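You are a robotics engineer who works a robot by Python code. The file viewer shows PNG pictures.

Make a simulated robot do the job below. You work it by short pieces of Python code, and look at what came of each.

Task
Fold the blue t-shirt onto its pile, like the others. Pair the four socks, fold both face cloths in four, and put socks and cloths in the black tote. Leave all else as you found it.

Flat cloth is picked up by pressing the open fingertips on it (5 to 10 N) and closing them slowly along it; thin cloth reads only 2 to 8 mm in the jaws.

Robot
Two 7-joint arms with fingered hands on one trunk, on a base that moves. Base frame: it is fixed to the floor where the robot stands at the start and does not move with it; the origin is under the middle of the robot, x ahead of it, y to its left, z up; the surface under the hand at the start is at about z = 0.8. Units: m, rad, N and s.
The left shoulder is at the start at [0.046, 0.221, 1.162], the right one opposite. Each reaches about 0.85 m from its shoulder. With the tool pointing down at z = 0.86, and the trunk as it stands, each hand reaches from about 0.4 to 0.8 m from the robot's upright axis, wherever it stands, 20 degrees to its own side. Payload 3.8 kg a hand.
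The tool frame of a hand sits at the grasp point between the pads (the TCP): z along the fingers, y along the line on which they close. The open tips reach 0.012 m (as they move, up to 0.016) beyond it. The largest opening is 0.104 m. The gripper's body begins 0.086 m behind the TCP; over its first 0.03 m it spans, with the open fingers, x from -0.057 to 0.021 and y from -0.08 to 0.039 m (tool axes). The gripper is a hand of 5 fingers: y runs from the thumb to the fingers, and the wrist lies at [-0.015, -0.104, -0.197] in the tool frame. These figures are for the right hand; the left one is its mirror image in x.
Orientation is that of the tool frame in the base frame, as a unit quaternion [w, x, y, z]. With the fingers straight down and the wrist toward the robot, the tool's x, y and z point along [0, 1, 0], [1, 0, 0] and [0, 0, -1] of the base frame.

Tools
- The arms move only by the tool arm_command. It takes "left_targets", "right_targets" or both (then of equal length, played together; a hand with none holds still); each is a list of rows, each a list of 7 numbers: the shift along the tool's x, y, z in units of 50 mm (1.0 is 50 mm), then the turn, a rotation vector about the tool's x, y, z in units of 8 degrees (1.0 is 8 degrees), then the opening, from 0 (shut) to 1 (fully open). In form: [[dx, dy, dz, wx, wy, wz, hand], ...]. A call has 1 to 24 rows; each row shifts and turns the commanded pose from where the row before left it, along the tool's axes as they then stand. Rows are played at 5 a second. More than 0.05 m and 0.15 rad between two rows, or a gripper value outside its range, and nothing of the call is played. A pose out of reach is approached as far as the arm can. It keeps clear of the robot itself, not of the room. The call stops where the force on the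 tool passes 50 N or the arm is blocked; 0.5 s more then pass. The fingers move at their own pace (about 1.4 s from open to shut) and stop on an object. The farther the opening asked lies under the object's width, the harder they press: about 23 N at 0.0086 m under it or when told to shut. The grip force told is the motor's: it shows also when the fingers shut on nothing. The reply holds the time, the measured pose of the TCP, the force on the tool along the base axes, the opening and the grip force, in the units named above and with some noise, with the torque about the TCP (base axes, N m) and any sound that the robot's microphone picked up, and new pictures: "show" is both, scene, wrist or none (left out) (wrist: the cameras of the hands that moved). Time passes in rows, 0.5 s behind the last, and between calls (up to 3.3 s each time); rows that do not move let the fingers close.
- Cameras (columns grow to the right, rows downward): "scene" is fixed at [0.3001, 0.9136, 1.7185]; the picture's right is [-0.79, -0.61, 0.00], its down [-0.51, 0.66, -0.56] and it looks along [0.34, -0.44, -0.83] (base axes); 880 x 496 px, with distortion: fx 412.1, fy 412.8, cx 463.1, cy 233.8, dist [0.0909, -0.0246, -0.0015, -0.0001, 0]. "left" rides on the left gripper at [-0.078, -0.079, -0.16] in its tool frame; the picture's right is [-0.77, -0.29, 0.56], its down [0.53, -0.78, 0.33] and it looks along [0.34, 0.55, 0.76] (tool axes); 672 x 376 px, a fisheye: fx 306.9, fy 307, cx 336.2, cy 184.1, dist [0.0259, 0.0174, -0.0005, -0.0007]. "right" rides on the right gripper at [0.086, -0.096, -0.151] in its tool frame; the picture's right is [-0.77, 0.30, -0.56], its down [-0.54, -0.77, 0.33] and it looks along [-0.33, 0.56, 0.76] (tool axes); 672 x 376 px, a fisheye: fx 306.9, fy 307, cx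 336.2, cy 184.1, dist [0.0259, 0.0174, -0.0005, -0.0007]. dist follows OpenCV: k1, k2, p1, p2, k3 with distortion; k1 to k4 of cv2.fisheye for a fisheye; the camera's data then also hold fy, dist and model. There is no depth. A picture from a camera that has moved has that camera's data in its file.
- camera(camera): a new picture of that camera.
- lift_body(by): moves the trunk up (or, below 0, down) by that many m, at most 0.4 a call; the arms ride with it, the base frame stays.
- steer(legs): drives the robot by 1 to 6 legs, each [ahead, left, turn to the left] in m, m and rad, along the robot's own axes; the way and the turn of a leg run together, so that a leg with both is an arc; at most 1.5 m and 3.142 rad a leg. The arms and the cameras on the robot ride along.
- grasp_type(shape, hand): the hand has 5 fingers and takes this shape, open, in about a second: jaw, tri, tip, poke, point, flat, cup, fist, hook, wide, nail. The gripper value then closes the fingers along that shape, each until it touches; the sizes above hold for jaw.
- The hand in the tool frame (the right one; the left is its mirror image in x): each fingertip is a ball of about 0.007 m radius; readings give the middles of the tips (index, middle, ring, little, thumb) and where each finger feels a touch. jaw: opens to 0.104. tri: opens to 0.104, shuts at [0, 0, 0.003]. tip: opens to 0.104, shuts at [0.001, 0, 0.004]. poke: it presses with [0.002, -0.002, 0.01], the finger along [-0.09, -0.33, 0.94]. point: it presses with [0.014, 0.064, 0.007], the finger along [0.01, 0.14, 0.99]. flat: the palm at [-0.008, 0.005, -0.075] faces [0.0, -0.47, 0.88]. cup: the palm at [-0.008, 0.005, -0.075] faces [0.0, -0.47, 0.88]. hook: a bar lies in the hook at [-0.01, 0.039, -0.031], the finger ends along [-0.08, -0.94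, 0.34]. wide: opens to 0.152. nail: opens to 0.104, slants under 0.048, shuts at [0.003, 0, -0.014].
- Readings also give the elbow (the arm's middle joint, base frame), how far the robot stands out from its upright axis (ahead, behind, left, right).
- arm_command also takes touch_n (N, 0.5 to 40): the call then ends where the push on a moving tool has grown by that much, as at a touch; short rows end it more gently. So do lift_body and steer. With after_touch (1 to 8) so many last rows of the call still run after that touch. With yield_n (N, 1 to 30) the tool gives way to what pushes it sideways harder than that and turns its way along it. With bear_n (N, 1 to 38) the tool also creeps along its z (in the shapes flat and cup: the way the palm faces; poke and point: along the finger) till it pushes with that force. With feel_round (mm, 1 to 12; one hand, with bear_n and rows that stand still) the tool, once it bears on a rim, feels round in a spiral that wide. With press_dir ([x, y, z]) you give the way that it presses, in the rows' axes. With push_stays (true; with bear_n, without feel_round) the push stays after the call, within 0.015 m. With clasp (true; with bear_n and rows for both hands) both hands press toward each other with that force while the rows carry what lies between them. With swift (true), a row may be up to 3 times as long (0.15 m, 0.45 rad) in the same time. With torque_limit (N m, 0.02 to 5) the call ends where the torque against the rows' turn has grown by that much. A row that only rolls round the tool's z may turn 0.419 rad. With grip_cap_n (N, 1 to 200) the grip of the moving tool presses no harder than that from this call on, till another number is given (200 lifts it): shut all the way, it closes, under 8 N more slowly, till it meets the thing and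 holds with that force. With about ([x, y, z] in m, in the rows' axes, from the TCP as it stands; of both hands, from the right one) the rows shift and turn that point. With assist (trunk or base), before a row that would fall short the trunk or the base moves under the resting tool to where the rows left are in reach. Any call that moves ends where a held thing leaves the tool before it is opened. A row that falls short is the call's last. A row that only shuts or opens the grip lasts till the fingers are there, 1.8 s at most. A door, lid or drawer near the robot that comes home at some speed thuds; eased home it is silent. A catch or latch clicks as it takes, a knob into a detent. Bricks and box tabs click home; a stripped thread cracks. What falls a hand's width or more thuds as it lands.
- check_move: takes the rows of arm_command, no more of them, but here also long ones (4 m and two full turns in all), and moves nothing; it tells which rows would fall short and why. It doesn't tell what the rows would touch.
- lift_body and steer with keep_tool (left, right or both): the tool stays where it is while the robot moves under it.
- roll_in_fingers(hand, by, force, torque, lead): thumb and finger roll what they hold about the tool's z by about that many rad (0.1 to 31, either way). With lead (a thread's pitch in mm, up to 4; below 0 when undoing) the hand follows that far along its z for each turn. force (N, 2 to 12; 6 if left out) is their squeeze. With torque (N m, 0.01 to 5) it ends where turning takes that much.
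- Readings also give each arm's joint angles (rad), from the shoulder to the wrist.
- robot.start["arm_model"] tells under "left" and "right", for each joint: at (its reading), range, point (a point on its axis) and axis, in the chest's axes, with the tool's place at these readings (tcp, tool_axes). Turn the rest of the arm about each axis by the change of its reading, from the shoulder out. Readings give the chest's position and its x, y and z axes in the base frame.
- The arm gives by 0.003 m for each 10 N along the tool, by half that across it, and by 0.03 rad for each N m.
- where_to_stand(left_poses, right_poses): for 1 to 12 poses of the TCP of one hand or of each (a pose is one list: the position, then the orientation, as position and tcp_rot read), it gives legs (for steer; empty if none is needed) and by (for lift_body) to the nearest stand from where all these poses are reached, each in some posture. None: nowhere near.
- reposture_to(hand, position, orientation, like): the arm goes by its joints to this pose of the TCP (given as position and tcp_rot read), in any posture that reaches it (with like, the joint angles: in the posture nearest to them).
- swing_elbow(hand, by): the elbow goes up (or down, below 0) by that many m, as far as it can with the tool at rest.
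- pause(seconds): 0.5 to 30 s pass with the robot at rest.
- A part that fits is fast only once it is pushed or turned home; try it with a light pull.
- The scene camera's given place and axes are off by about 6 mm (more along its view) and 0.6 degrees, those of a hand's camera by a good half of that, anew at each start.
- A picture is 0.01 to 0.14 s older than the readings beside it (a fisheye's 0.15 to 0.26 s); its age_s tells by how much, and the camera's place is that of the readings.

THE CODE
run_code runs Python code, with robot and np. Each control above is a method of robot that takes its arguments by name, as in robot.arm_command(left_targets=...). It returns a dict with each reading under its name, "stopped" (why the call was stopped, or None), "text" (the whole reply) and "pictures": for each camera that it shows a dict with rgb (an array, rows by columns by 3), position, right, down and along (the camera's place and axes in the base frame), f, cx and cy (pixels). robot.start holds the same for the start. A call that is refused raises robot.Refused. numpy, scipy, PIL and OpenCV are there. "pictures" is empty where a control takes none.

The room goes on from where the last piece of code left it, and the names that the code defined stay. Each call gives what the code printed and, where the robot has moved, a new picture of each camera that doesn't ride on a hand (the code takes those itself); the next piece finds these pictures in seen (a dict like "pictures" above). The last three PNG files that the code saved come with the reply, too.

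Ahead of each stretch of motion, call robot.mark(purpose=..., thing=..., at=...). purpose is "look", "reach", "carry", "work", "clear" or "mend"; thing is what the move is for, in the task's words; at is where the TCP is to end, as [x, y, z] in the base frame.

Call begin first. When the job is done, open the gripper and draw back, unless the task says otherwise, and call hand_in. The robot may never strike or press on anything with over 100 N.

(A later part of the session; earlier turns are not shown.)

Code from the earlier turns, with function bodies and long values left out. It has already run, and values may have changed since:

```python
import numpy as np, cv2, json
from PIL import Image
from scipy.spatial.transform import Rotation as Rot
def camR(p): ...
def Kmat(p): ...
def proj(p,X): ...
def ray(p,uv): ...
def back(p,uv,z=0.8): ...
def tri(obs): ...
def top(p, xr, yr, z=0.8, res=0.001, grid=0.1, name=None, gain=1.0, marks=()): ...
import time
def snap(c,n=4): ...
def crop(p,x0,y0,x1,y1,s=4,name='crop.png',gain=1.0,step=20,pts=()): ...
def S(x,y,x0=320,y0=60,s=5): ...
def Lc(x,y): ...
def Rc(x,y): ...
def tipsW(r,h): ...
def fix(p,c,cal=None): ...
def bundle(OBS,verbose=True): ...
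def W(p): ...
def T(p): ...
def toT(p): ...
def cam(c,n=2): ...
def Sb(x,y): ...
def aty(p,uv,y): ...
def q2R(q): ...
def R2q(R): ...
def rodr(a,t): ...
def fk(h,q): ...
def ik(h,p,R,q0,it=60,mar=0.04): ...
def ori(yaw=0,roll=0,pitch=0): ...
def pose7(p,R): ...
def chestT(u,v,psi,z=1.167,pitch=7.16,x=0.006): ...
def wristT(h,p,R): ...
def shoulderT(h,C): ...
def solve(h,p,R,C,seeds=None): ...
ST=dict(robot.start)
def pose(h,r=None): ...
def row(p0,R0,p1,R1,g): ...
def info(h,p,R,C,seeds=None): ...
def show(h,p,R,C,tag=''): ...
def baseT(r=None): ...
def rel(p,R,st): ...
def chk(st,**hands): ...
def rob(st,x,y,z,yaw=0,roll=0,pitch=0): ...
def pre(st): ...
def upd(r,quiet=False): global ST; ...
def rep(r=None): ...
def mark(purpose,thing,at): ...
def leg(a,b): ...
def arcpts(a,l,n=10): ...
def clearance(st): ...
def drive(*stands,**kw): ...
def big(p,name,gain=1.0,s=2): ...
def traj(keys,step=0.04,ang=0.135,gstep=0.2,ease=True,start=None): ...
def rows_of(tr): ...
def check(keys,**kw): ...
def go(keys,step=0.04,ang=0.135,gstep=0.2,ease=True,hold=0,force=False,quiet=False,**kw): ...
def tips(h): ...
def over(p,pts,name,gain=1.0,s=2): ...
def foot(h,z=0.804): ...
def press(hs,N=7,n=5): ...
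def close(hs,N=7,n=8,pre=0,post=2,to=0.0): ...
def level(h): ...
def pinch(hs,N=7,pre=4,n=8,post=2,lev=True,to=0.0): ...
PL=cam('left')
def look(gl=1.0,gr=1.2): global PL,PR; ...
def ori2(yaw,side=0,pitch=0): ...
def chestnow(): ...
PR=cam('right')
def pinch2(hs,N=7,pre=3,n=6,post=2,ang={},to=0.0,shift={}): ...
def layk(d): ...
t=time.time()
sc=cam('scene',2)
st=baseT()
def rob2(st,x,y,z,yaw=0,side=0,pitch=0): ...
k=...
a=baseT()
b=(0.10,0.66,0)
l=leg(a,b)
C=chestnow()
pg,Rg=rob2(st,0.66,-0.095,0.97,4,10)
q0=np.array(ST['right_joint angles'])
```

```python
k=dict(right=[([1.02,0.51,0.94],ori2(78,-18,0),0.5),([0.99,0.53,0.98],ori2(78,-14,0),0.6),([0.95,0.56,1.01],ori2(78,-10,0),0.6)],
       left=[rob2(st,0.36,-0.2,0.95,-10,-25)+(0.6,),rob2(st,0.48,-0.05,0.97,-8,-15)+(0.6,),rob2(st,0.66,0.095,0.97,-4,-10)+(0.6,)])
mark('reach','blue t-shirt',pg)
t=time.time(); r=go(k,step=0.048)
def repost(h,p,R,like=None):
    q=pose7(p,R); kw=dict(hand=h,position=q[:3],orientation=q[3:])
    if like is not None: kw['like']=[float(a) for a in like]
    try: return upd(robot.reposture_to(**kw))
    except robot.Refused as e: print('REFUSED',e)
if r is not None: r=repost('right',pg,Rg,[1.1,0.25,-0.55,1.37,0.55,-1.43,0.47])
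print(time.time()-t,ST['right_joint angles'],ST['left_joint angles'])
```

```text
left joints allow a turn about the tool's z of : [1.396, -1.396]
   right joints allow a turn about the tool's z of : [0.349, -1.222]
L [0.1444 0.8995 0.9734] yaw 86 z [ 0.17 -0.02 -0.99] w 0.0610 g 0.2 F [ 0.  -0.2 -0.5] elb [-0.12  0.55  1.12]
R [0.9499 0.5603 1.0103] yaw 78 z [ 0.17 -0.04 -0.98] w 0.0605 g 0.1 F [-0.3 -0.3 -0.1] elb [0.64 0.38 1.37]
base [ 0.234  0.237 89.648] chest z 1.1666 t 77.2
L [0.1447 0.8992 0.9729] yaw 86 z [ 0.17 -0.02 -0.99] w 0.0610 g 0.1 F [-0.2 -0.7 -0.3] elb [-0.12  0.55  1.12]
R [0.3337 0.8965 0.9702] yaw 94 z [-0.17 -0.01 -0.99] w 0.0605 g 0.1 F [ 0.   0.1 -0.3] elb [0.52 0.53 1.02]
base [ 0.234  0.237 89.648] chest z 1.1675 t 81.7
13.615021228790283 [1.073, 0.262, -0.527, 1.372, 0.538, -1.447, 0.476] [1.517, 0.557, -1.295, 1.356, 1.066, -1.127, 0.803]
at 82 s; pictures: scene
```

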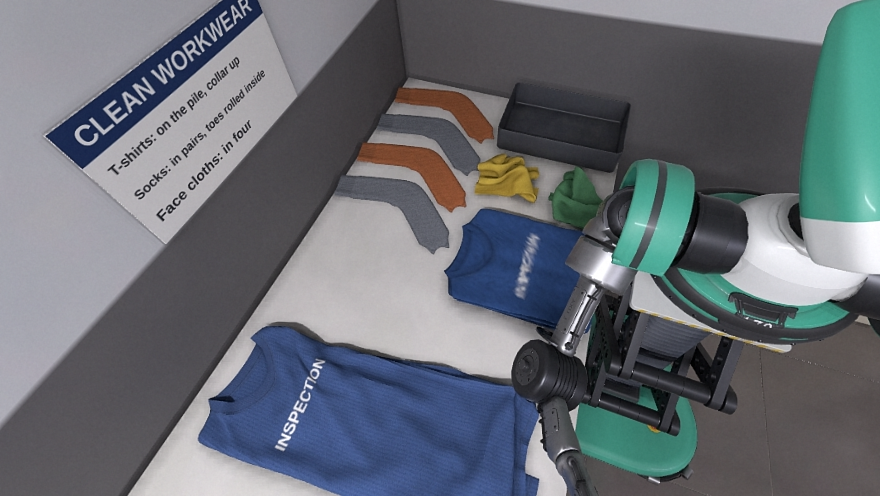

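```python
mark('reach','blue t-shirt',[0.78,0.565,0.97])
t=time.time(); r=drive((0.12,0.66,0)); print(time.time()-t)
look(1.1,1.3); sc=cam('scene',2)
im1=top(PL,(0.4,1.22),(0.42,0.92),z=0.812,res=0.001,gain=1.2,grid=0.05)
im2=top(PR,(0.4,1.22),(0.42,0.92),z=0.812,res=0.001,gain=1.4,grid=0.05)
Image.fromarray(np.hstack([im1,im2])).save('top.png')
```

```text
cut short : leg 1
L [0.7777 0.7418 0.9731] yaw -4 z [-0.01 -0.17 -0.99] w 0.0610 g 0.0 F [ 0.1  0.5 -0.7] elb [0.42 1.   1.12]
R [0.7758 0.5532 0.9699] yaw 4 z [-0.01  0.17 -0.99] w 0.0605 g 0.1 F [ 0.3 -0.1 -0.2] elb [0.41 0.37 1.02]
base [ 0.116  0.651 -0.191] chest z 1.1676 t 85.9
7.168936252593994
at 86 s; pictures: scene, left.png, right.png, top.png
```

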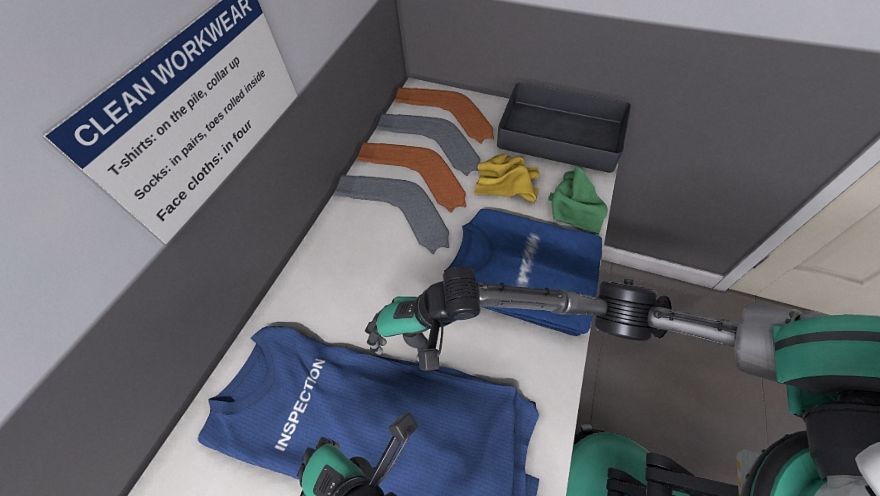

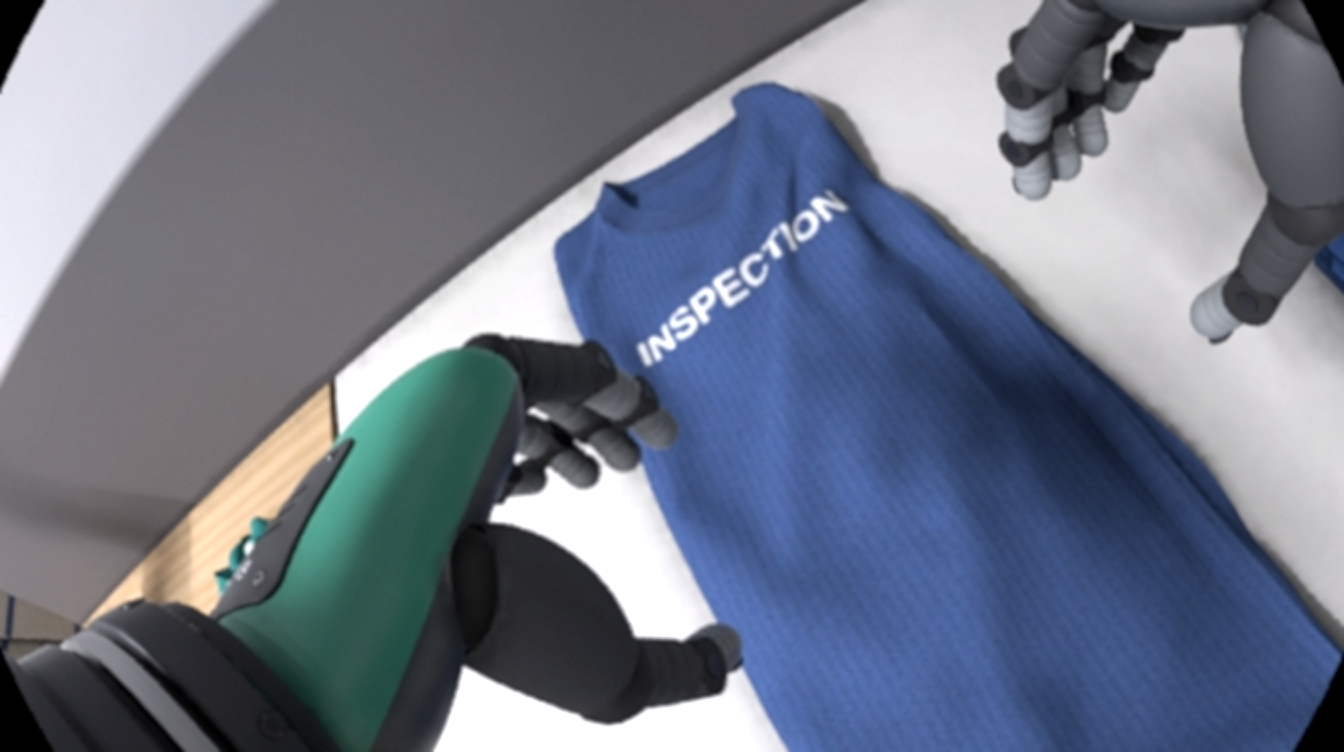

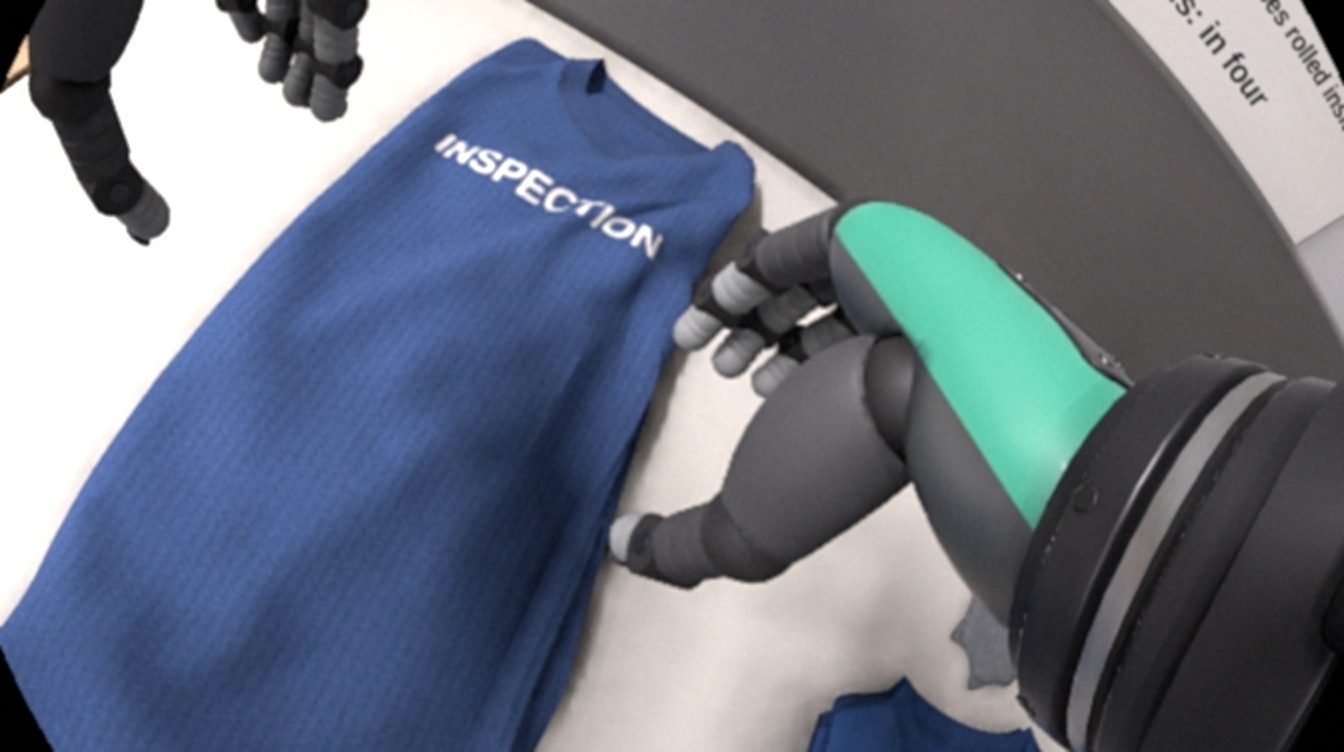

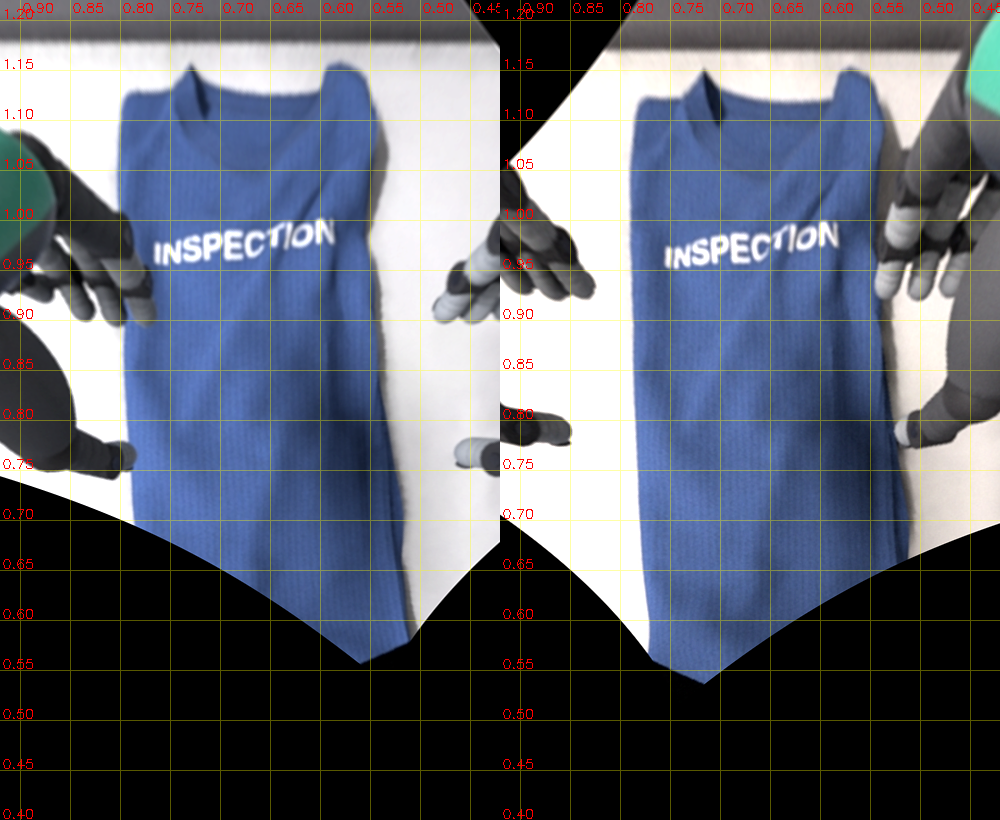

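```python
gR=np.array([0.796,0.572,0.826]); gL=np.array([0.787,0.750,0.826])
def oR(p=0): return ori2(5,7,p)
def oL(p=0): return ori2(-2,-7,p)
b0=baseT()
def both(u,vc,z,p,g=0,hw=0.09,du=0): return (np.array([u+du,vc-hw,z]),ori2(3,7,p),g),(np.array([u+du,vc+hw,z]),ori2(-3,-7,p),g)
for u0,pe in((0.0,60),(-0.03,70),(-0.03,50),(-0.06,75)):
    du=b0[0]-u0
    ks=[both(0.79,0.661,1.0,10),both(0.79,0.661,1.21,35)]+[both(u,0.651,z,p,du=du) for u,z,p in((0.82,1.21,45),(0.70,1.12,50),(0.57,0.98,55),(0.47,0.875,pe),(0.39,0.88,pe))]
    k=dict(right=[(gR,oR(2),0.65)]+[a for a,b in ks],left=[(gL,oL(2),0.65)]+[b for a,b in ks])
    print(u0,pe,check(k))
```

```text
0.0 60 (33, 'every row is in reach')
-0.03 70 (34, 'every row is in reach')
-0.03 50 (34, 'every row is in reach')
-0.06 75 (35, 'left hand would fall short: row 14 (row 14: the arm is stretched; short by 0.02 m and 0.035 rad; another posture of the arm reaches the last pose; with assist the robot looks for a place from which the rows are in reach)\nright hand would fall short: row 14 (row 14: the arm is stretched; short by 0.021 m and 0.035 rad; another posture of the arm reaches the last pose; with assist the robot looks for a place from which the rows are in reach)')
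at 86 s; pictures: scene
```

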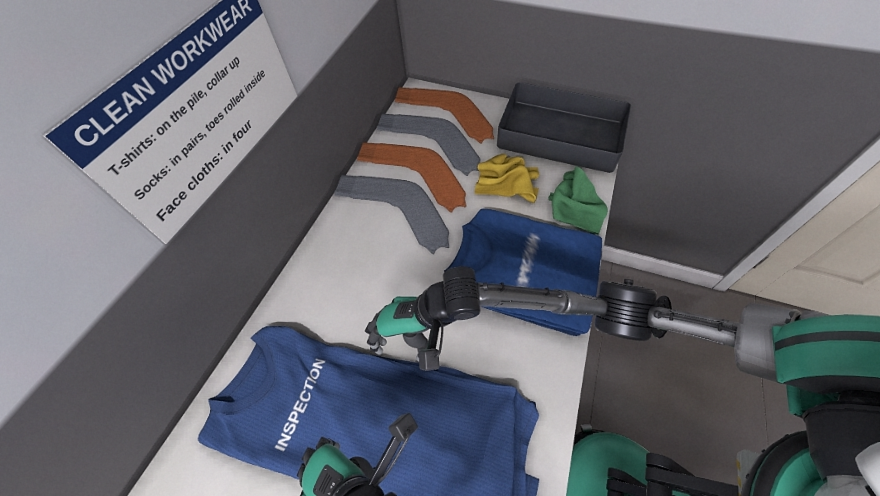

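```python
gR[2]=gL[2]=0.821
mark('reach','blue t-shirt',gR)
t=time.time()
r=go(dict(right=[(gR+[0,0,0.05],oR(2),0.65),(gR,oR(2),0.65)],left=[(gL+[0,0,0.05],oL(2),0.65),(gL,oL(2),0.65)]),step=0.035,quiet=True)
mark('work','blue t-shirt',gR)
r=pinch2(['left','right'],N=8,pre=6,n=9); print(time.time()-t)
look(1.2,1.4); print(tips('left').round(4),tips('right').round(4))
```

```text
left_mean force : [0.51, 0.31, 7.14]
   right_mean force : [0.67, 0.25, 7.11]
   left joints allow a turn about the tool's z of : [1.047, -1.222]
   right joints allow a turn about the tool's z of : [1.047, -0.873]
L [0.7873 0.749  0.821 ] yaw -2 z [ 0.04 -0.12 -0.99] w 0.0146 g 22.7 F [2.  0.2 8.8] elb [0.42 0.98 1.06]
R [0.7971 0.5738 0.8146] yaw 5 z [ 0.04  0.13 -0.99] w 0.0058 g 23.4 F [ 0.8 -0.9  9.1] elb [0.39 0.4  0.98]
base [ 0.116  0.651 -0.191] chest z 1.1673 t 93.9
169.74214720726013
[[0.8022 0.7406 0.8176]
 [0.8009 0.7586 0.817 ]
 [0.7998 0.7762 0.8184]
 [0.8005 0.7924 0.8285]
 [0.7834 0.7471 0.8222]] [[0.8057 0.5835 0.8119]
 [0.8065 0.5652 0.8108]
 [0.8058 0.5471 0.8125]
 [0.8059 0.5309 0.8222]
 [0.7907 0.5765 0.8134]]
at 94 s; pictures: scene, left.png, right.png
```

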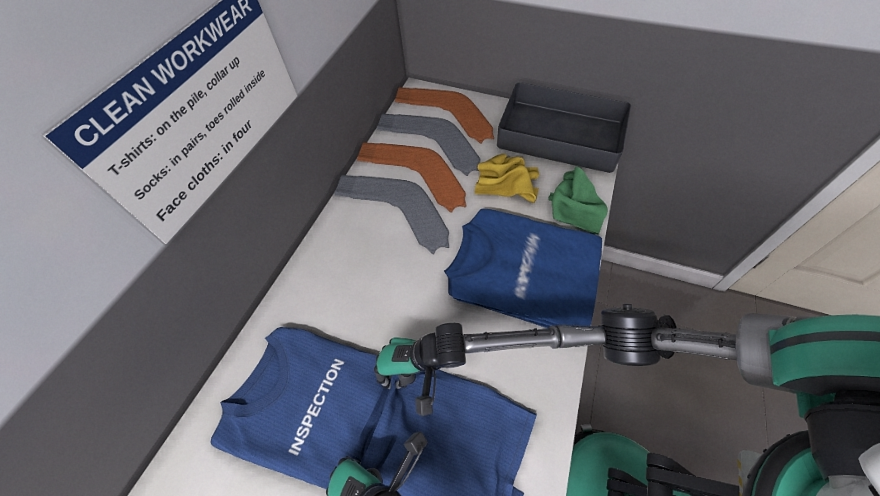

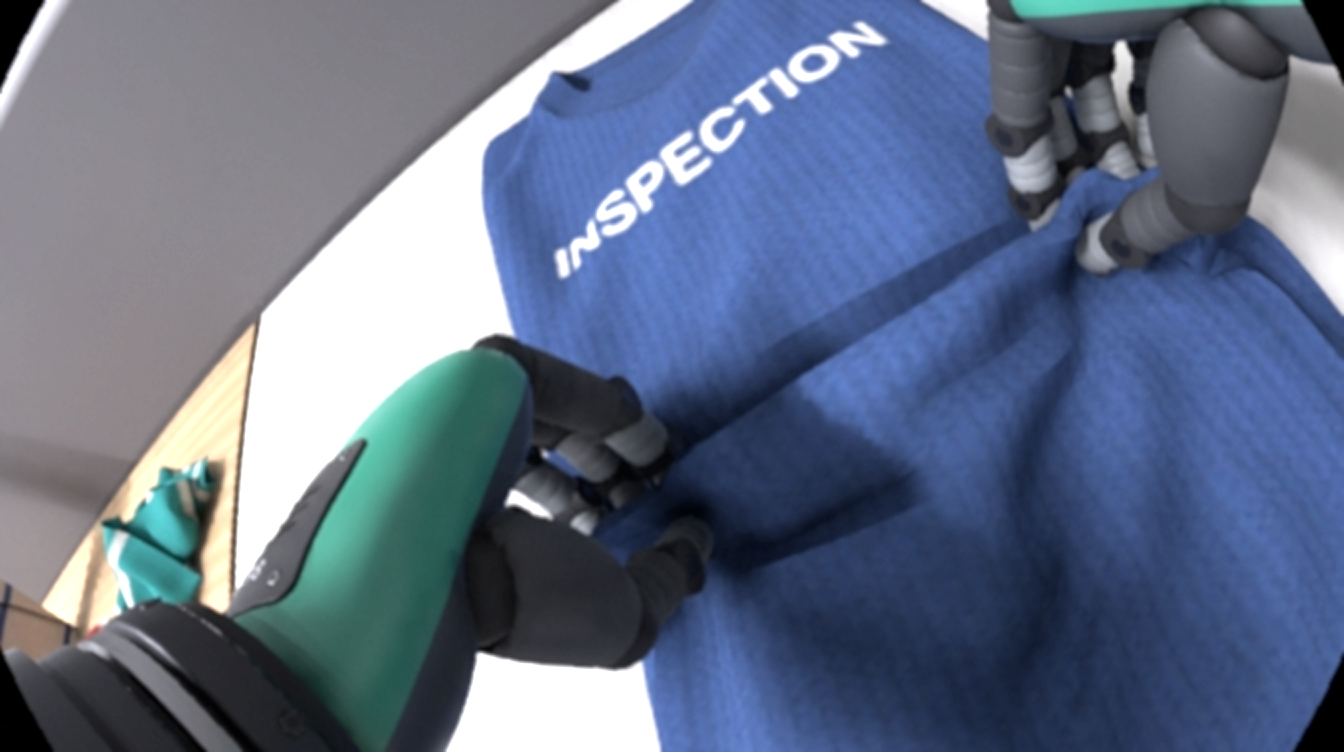

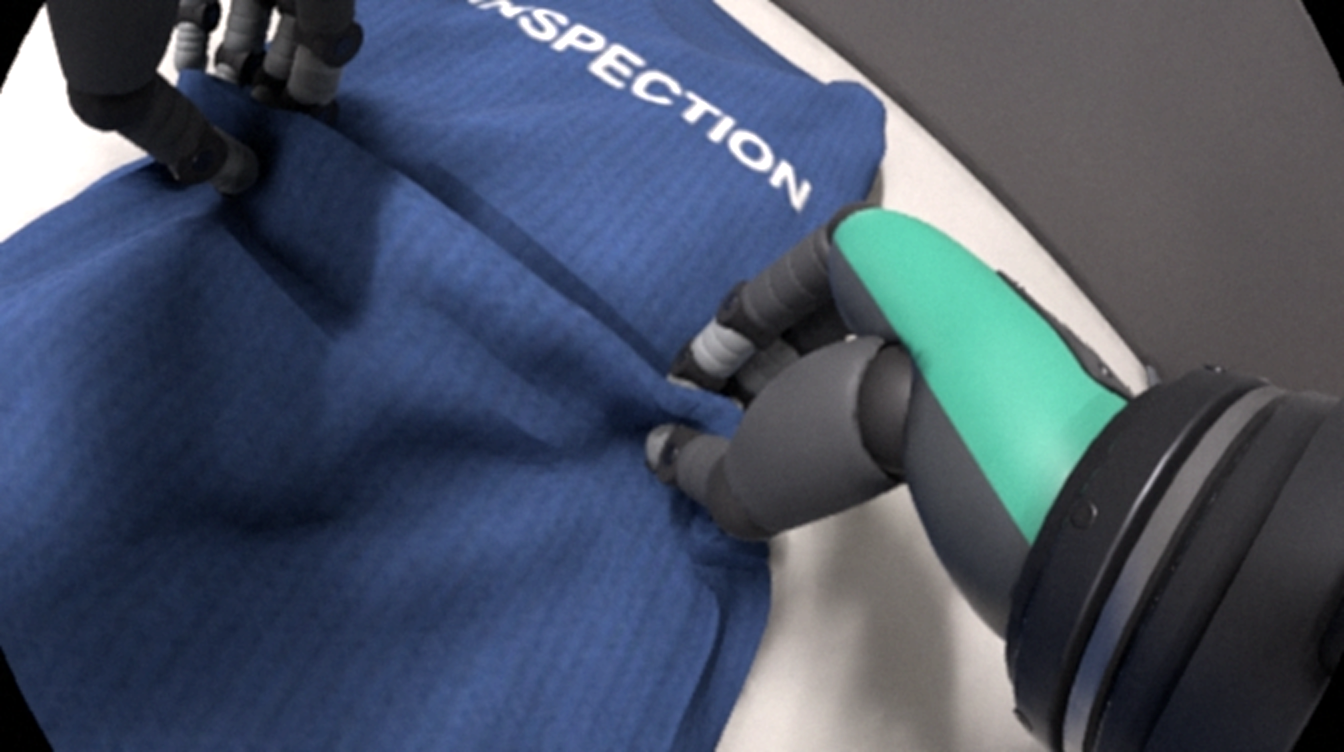

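```python
mark('carry','blue t-shirt',[0.79,0.57,1.0])
ks=[both(0.792,0.661,0.90,2,hw=0.09),both(0.79,0.661,1.0,5,hw=0.092)]
t=time.time(); r=go(dict(right=[a for a,b in ks],left=[b for a,b in ks]),step=0.025); print(time.time()-t)
look(1.3,1.6)
```

```text
left joints allow a turn about the tool's z of : [1.396, -1.396]
   right joints allow a turn about the tool's z of : [1.396, -1.396]
L [0.791  0.7533 0.9932] yaw -3 z [ 0.07 -0.13 -0.99] w 0.0109 g 22.5 F [-0.2 -1.3 -1.2] elb [0.42 1.   1.13]
R [0.7913 0.5693 0.9929] yaw 3 z [ 0.06  0.13 -0.99] w 0.0000 g 22.7 F [-0.1  1.1 -0.9] elb [0.42 0.38 1.03]
base [ 0.116  0.651 -0.191] chest z 1.1674 t 96.2
65.72607612609863
at 96 s; pictures: scene, left.png, right.png
```

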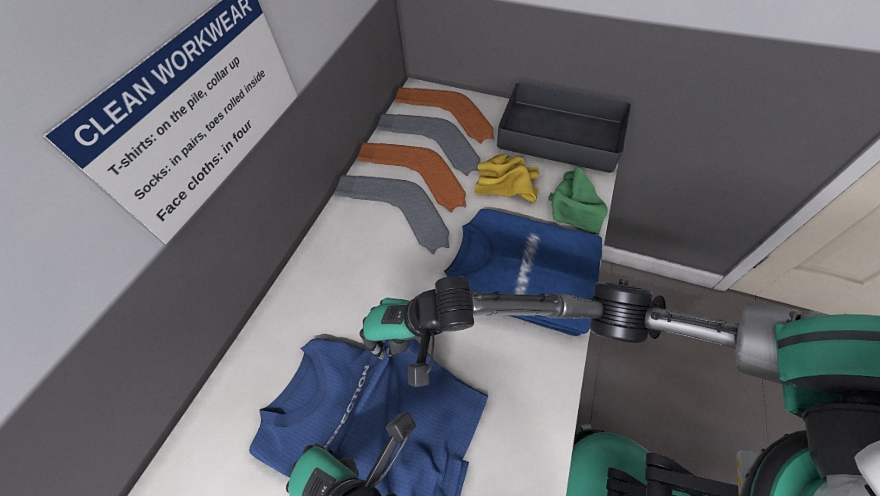

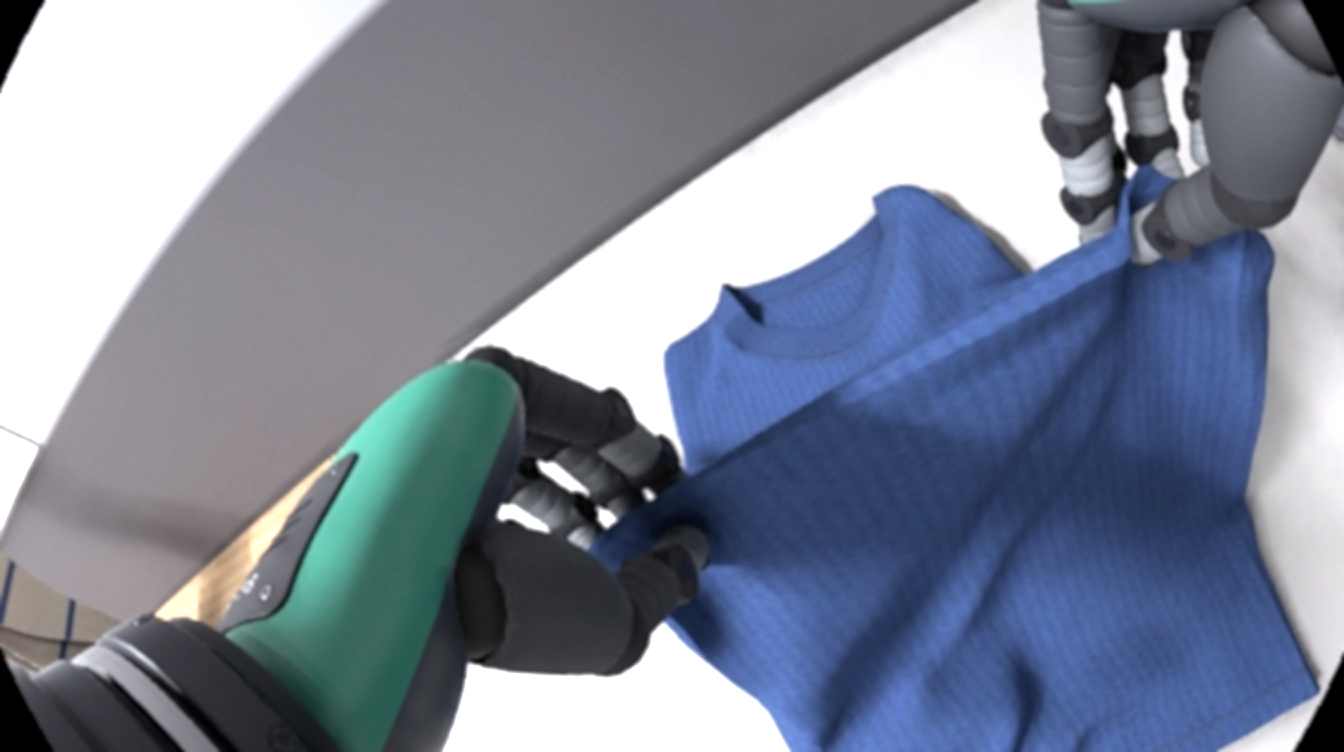

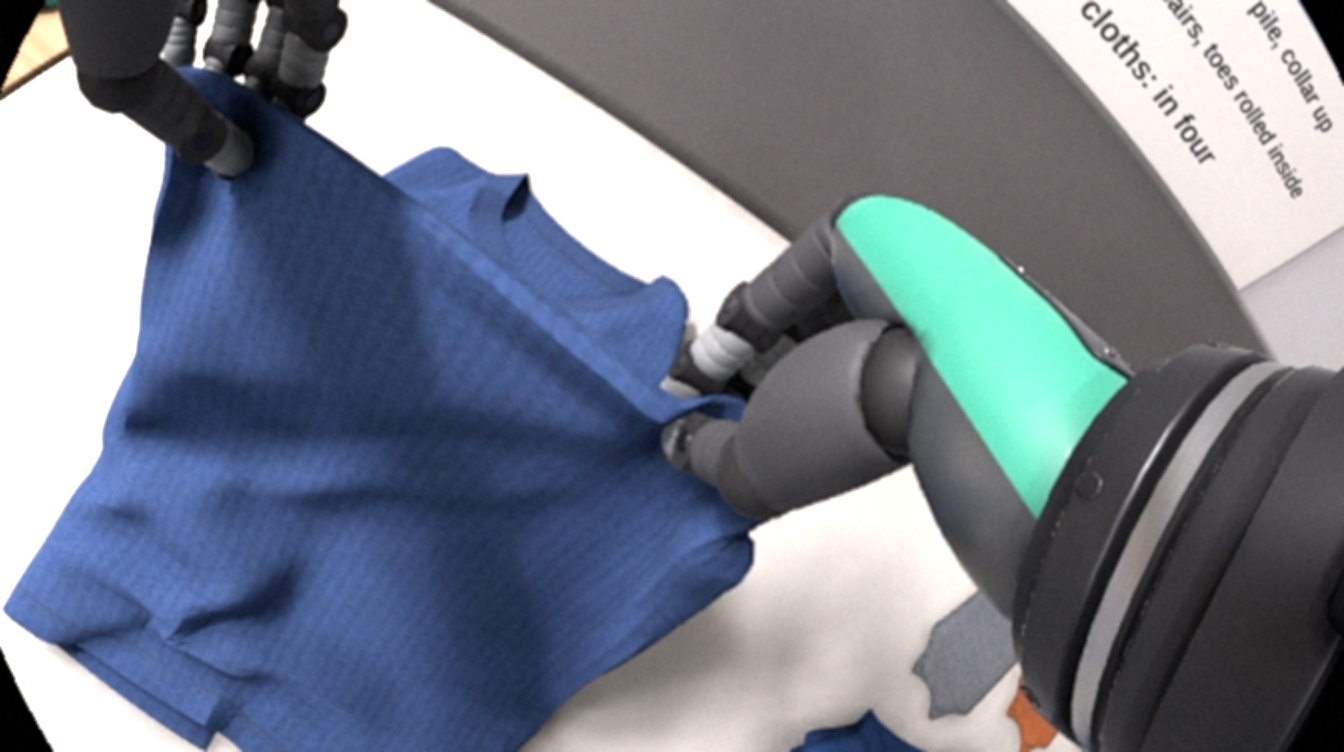

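```python
mark('carry','blue t-shirt',[0.78,0.57,1.21])
ks=[both(0.788,0.661,1.10,15,hw=0.09),both(0.785,0.661,1.21,30,hw=0.09)]
t=time.time(); r=go(dict(right=[a for a,b in ks],left=[b for a,b in ks]),step=0.025); print(time.time()-t)
look(1.3,1.6)
```

```text
left joints allow a turn about the tool's z of : [1.92, -1.92]
   right joints allow a turn about the tool's z of : [1.92, -1.745]
L [0.7837 0.7513 1.2103] yaw -3 z [ 0.49 -0.14 -0.86] w 0.0106 g 23.2 F [-0.  -0.7 -0.3] elb [0.41 1.03 1.19]
R [0.783  0.571  1.2097] yaw 3 z [ 0.5   0.15 -0.86] w 0.0000 g 22.9 F [ 0.1  0.2 -1.6] elb [0.44 0.37 1.08]
base [ 0.116  0.651 -0.191] chest z 1.1675 t 98.9
46.53817820549011
at 99 s; pictures: scene, left.png, right.png
```

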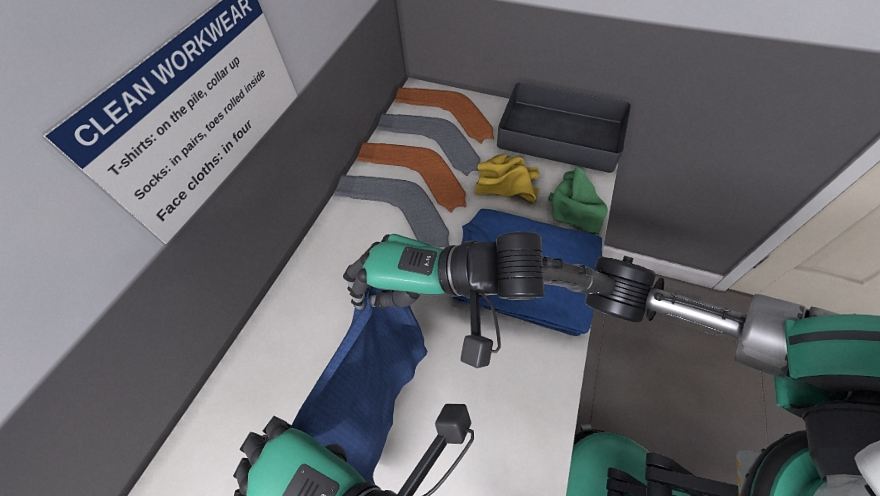

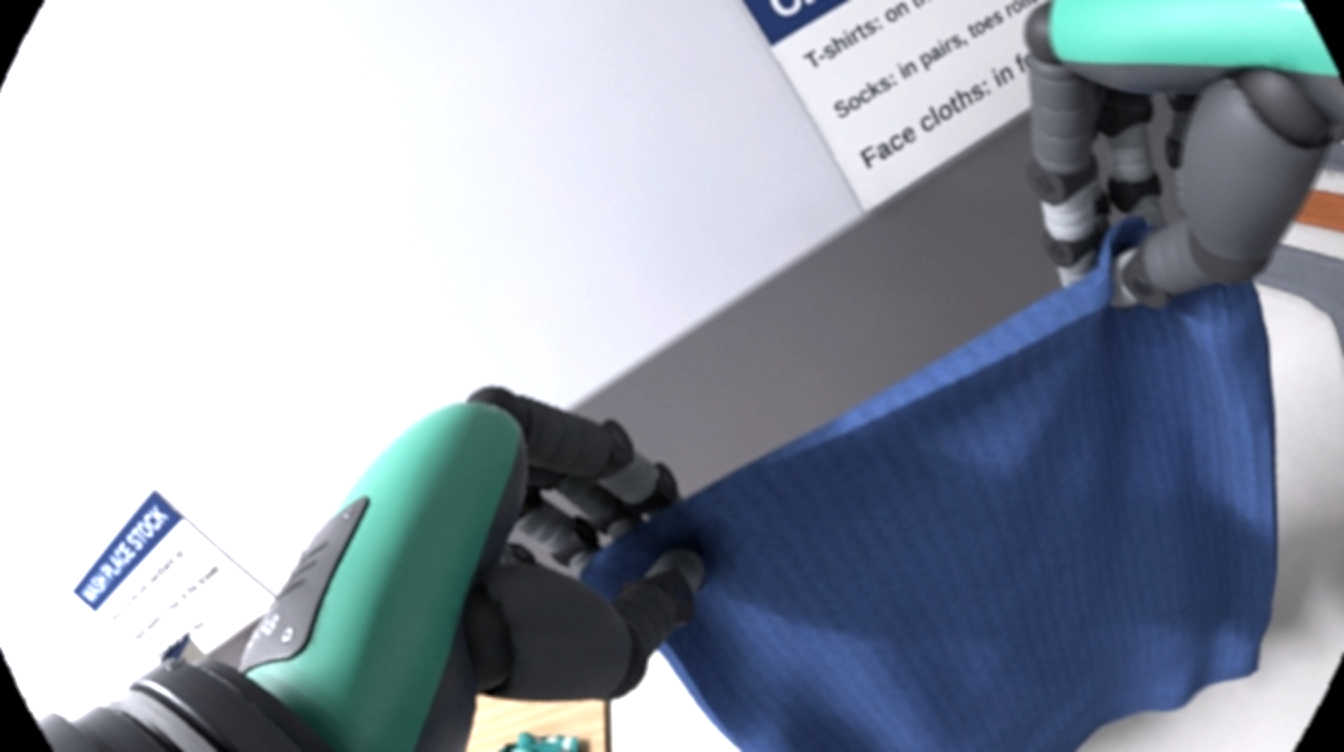

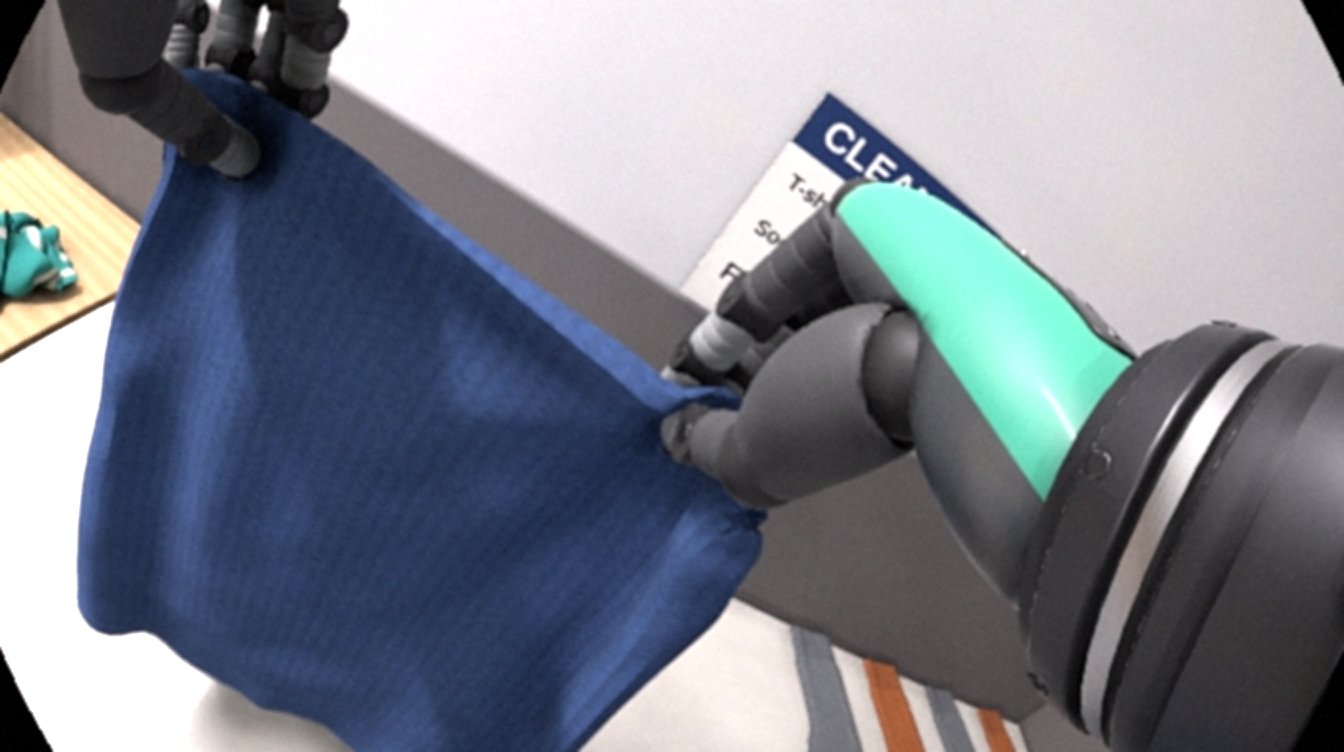

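```python
mark('carry','blue t-shirt',[0.66,0.127,1.21])
t=time.time(); r=drive((-0.005,0.207,0)); print(time.time()-t)
look(1.3,1.6); sc=cam('scene',3); crop(sc,380,60,660,340,5,'a.png',1.5);
```

```text
L [0.6625 0.3119 1.2098] yaw -2 z [ 0.5  -0.15 -0.86] w 0.0106 g 22.5 F [-0.1 -0.6 -0.8] elb [0.29 0.59 1.19]
R [0.6645 0.132  1.2096] yaw 3 z [ 0.49  0.15 -0.86] w 0.0000 g 23.1 F [-0.1  0.1 -1.2] elb [ 0.32 -0.07  1.08]
base [-0.005  0.204  0.382] chest z 1.1675 t 102.8
53.318352460861206
at 104 s; pictures: scene, left.png, right.png, a.png
```

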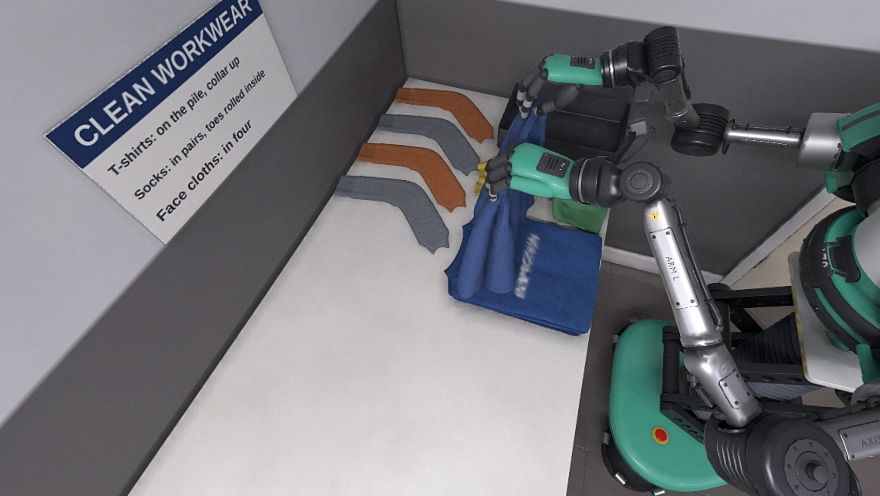

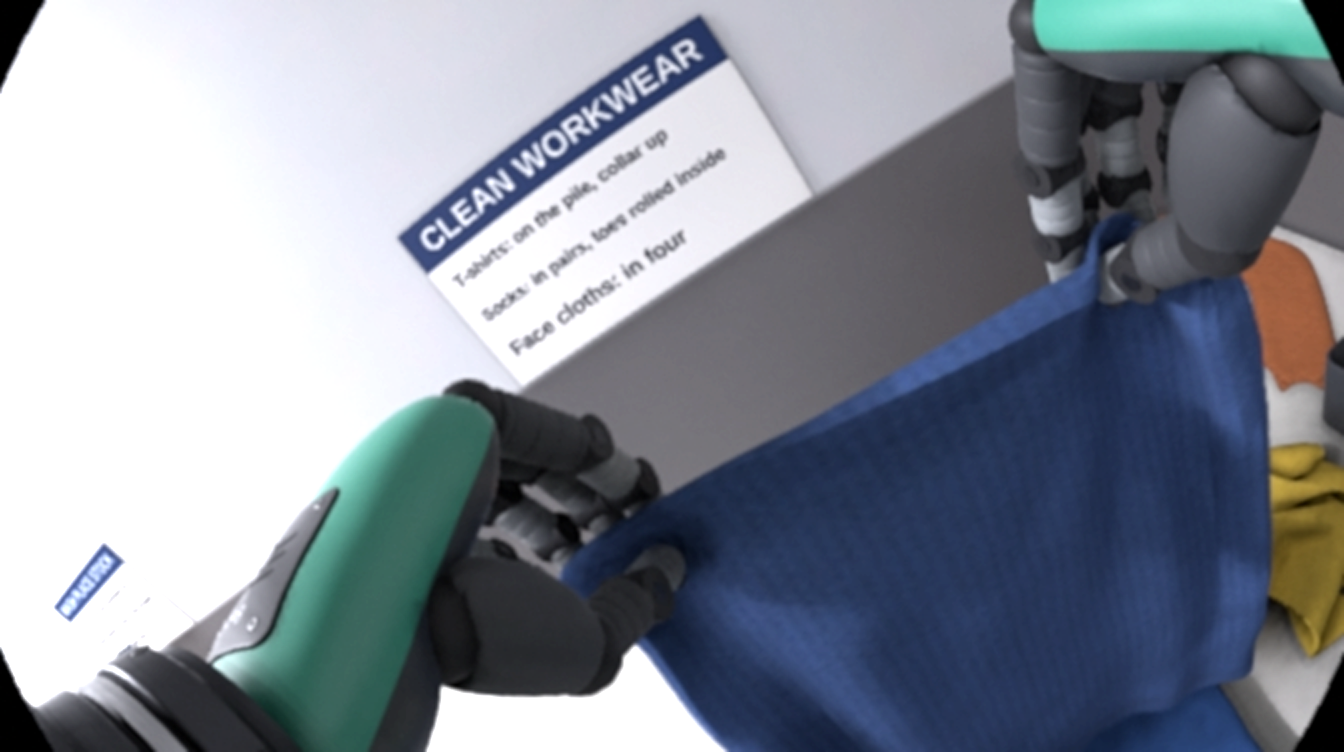

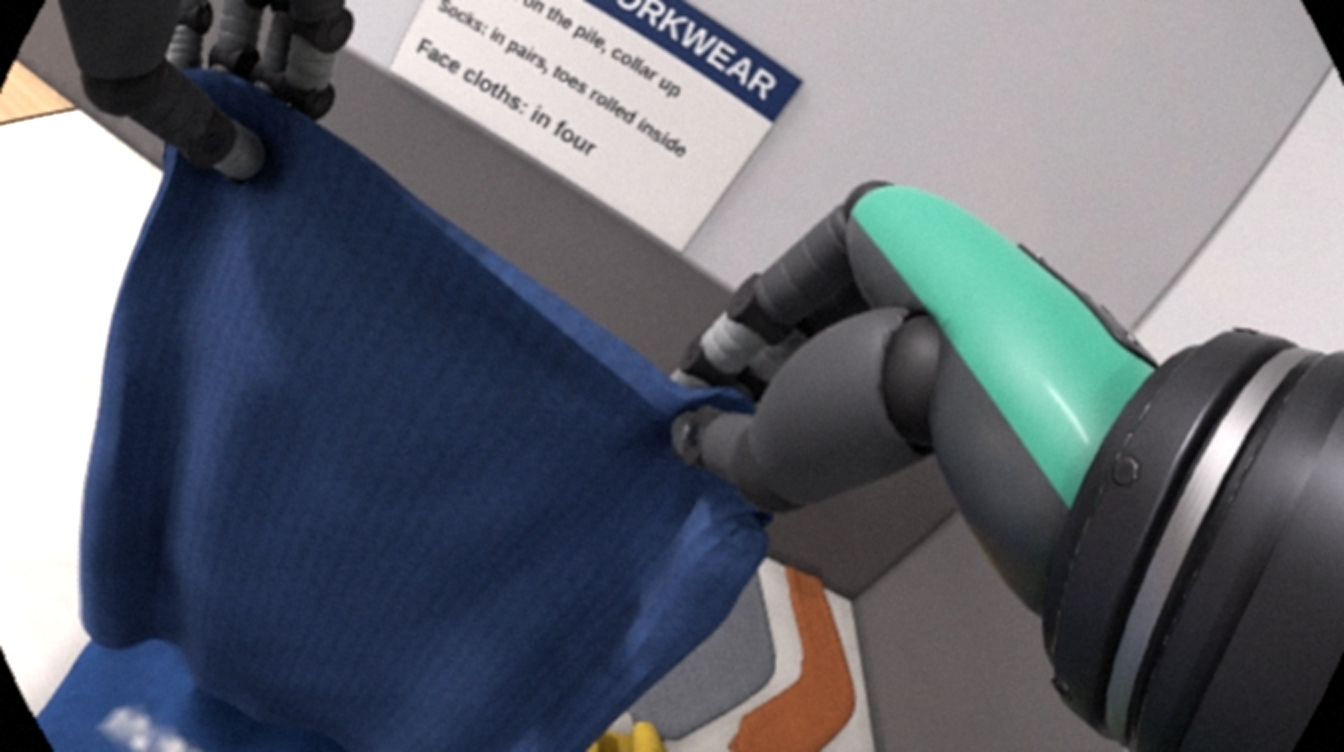

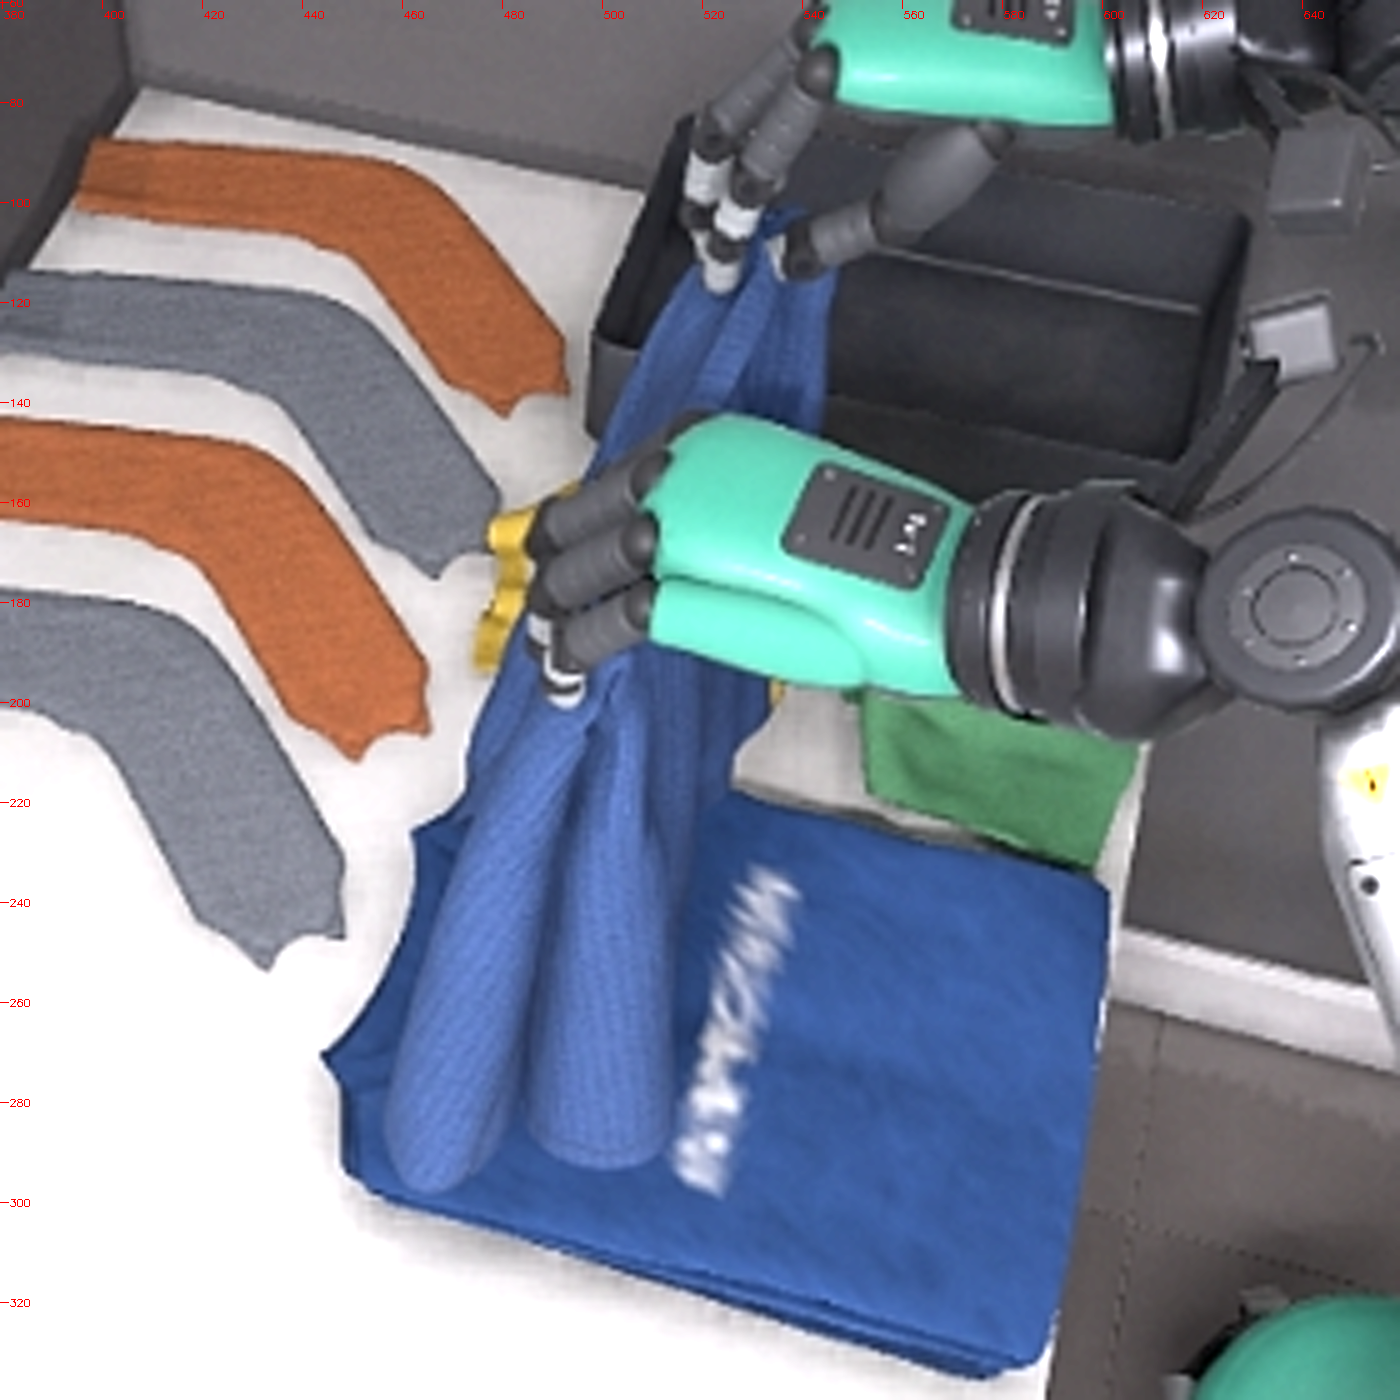

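```python
def atv(p,uv,v):
    d=ray(p,uv)[0]; return p['position']+d*(v-p['position'][1])/d[1]
for n,uv in dict(hemL=(501,293),hemLn=(513,288),hemLf=(485,285),colL=(466,298),colLf=(456.5,285),colLn=(480,285)).items():
    print(n,[atv(sc,uv,v).round(3).tolist() for v in(0.34,0.36,0.38)])
print(tri([(sc,(512,289)),(PR,(48,322))]))
print(tri([(sc,(534,203)),(PL,(625,336))]))
```

```text
hemL [[0.638, 0.34, 0.875], [0.636, 0.36, 0.916], [0.633, 0.38, 0.956]]
hemLn [[0.614, 0.34, 0.915], [0.613, 0.36, 0.953], [0.612, 0.38, 0.991]]
hemLf [[0.676, 0.34, 0.892], [0.672, 0.36, 0.931], [0.668, 0.38, 0.97]]
colL [[0.721, 0.34, 0.796], [0.715, 0.36, 0.84], [0.709, 0.38, 0.884]]
colLf [[0.745, 0.34, 0.851], [0.737, 0.36, 0.892], [0.73, 0.38, 0.933]]
colLn [[0.688, 0.34, 0.885], [0.683, 0.36, 0.924], [0.678, 0.38, 0.964]]
(array([0.61538574, 0.33265683, 0.89427804]), [0.4386636072949176, 0.7656102149662135])
(array([0.62382764, 0.08947088, 0.90929641]), [0.7081352831117352, 1.4394908501566483])
at 104 s; pictures: none, as the robot has not moved
```

```python
vc=0.219
def seq(L,hw=0.09):
    ks=[both(u,vc,z,p,g,hw=hw) for u,z,p,g in L]; return dict(right=[a for a,b in ks],left=[b for a,b in ks])
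mark('carry','blue t-shirt',[0.635,vc-0.09,1.085])
t=time.time()
r=go(seq([(0.75,1.215,36,0),(0.82,1.195,42,0),(0.815,1.147,45,0),(0.735,1.128,48,0),(0.64,1.085,52,0)]),step=0.022); print(time.time()-t)
look(1.3,1.6); sc=cam('scene',3); crop(sc,380,60,660,340,5,'a.png',1.5);
```

```text
left joints allow a turn about the tool's z of : [5.934, -2.443]
   right joints allow a turn about the tool's z of : [1.396, -1.047]
L [0.6402 0.3105 1.0853] yaw -3 z [ 0.77 -0.16 -0.61] w 0.0106 g 22.8 F [-0.  -0.6  0.2] elb [0.24 0.62 1.07]
R [0.6399 0.13   1.0847] yaw 3 z [ 0.78  0.16 -0.61] w 0.0000 g 23.3 F [ 0.1  0.1 -1.4] elb [ 0.22 -0.11  0.95]
base [-0.005  0.205  0.382] chest z 1.1678 t 108.5
115.76538491249084
at 109 s; pictures: scene, left.png, right.png, a.png
```

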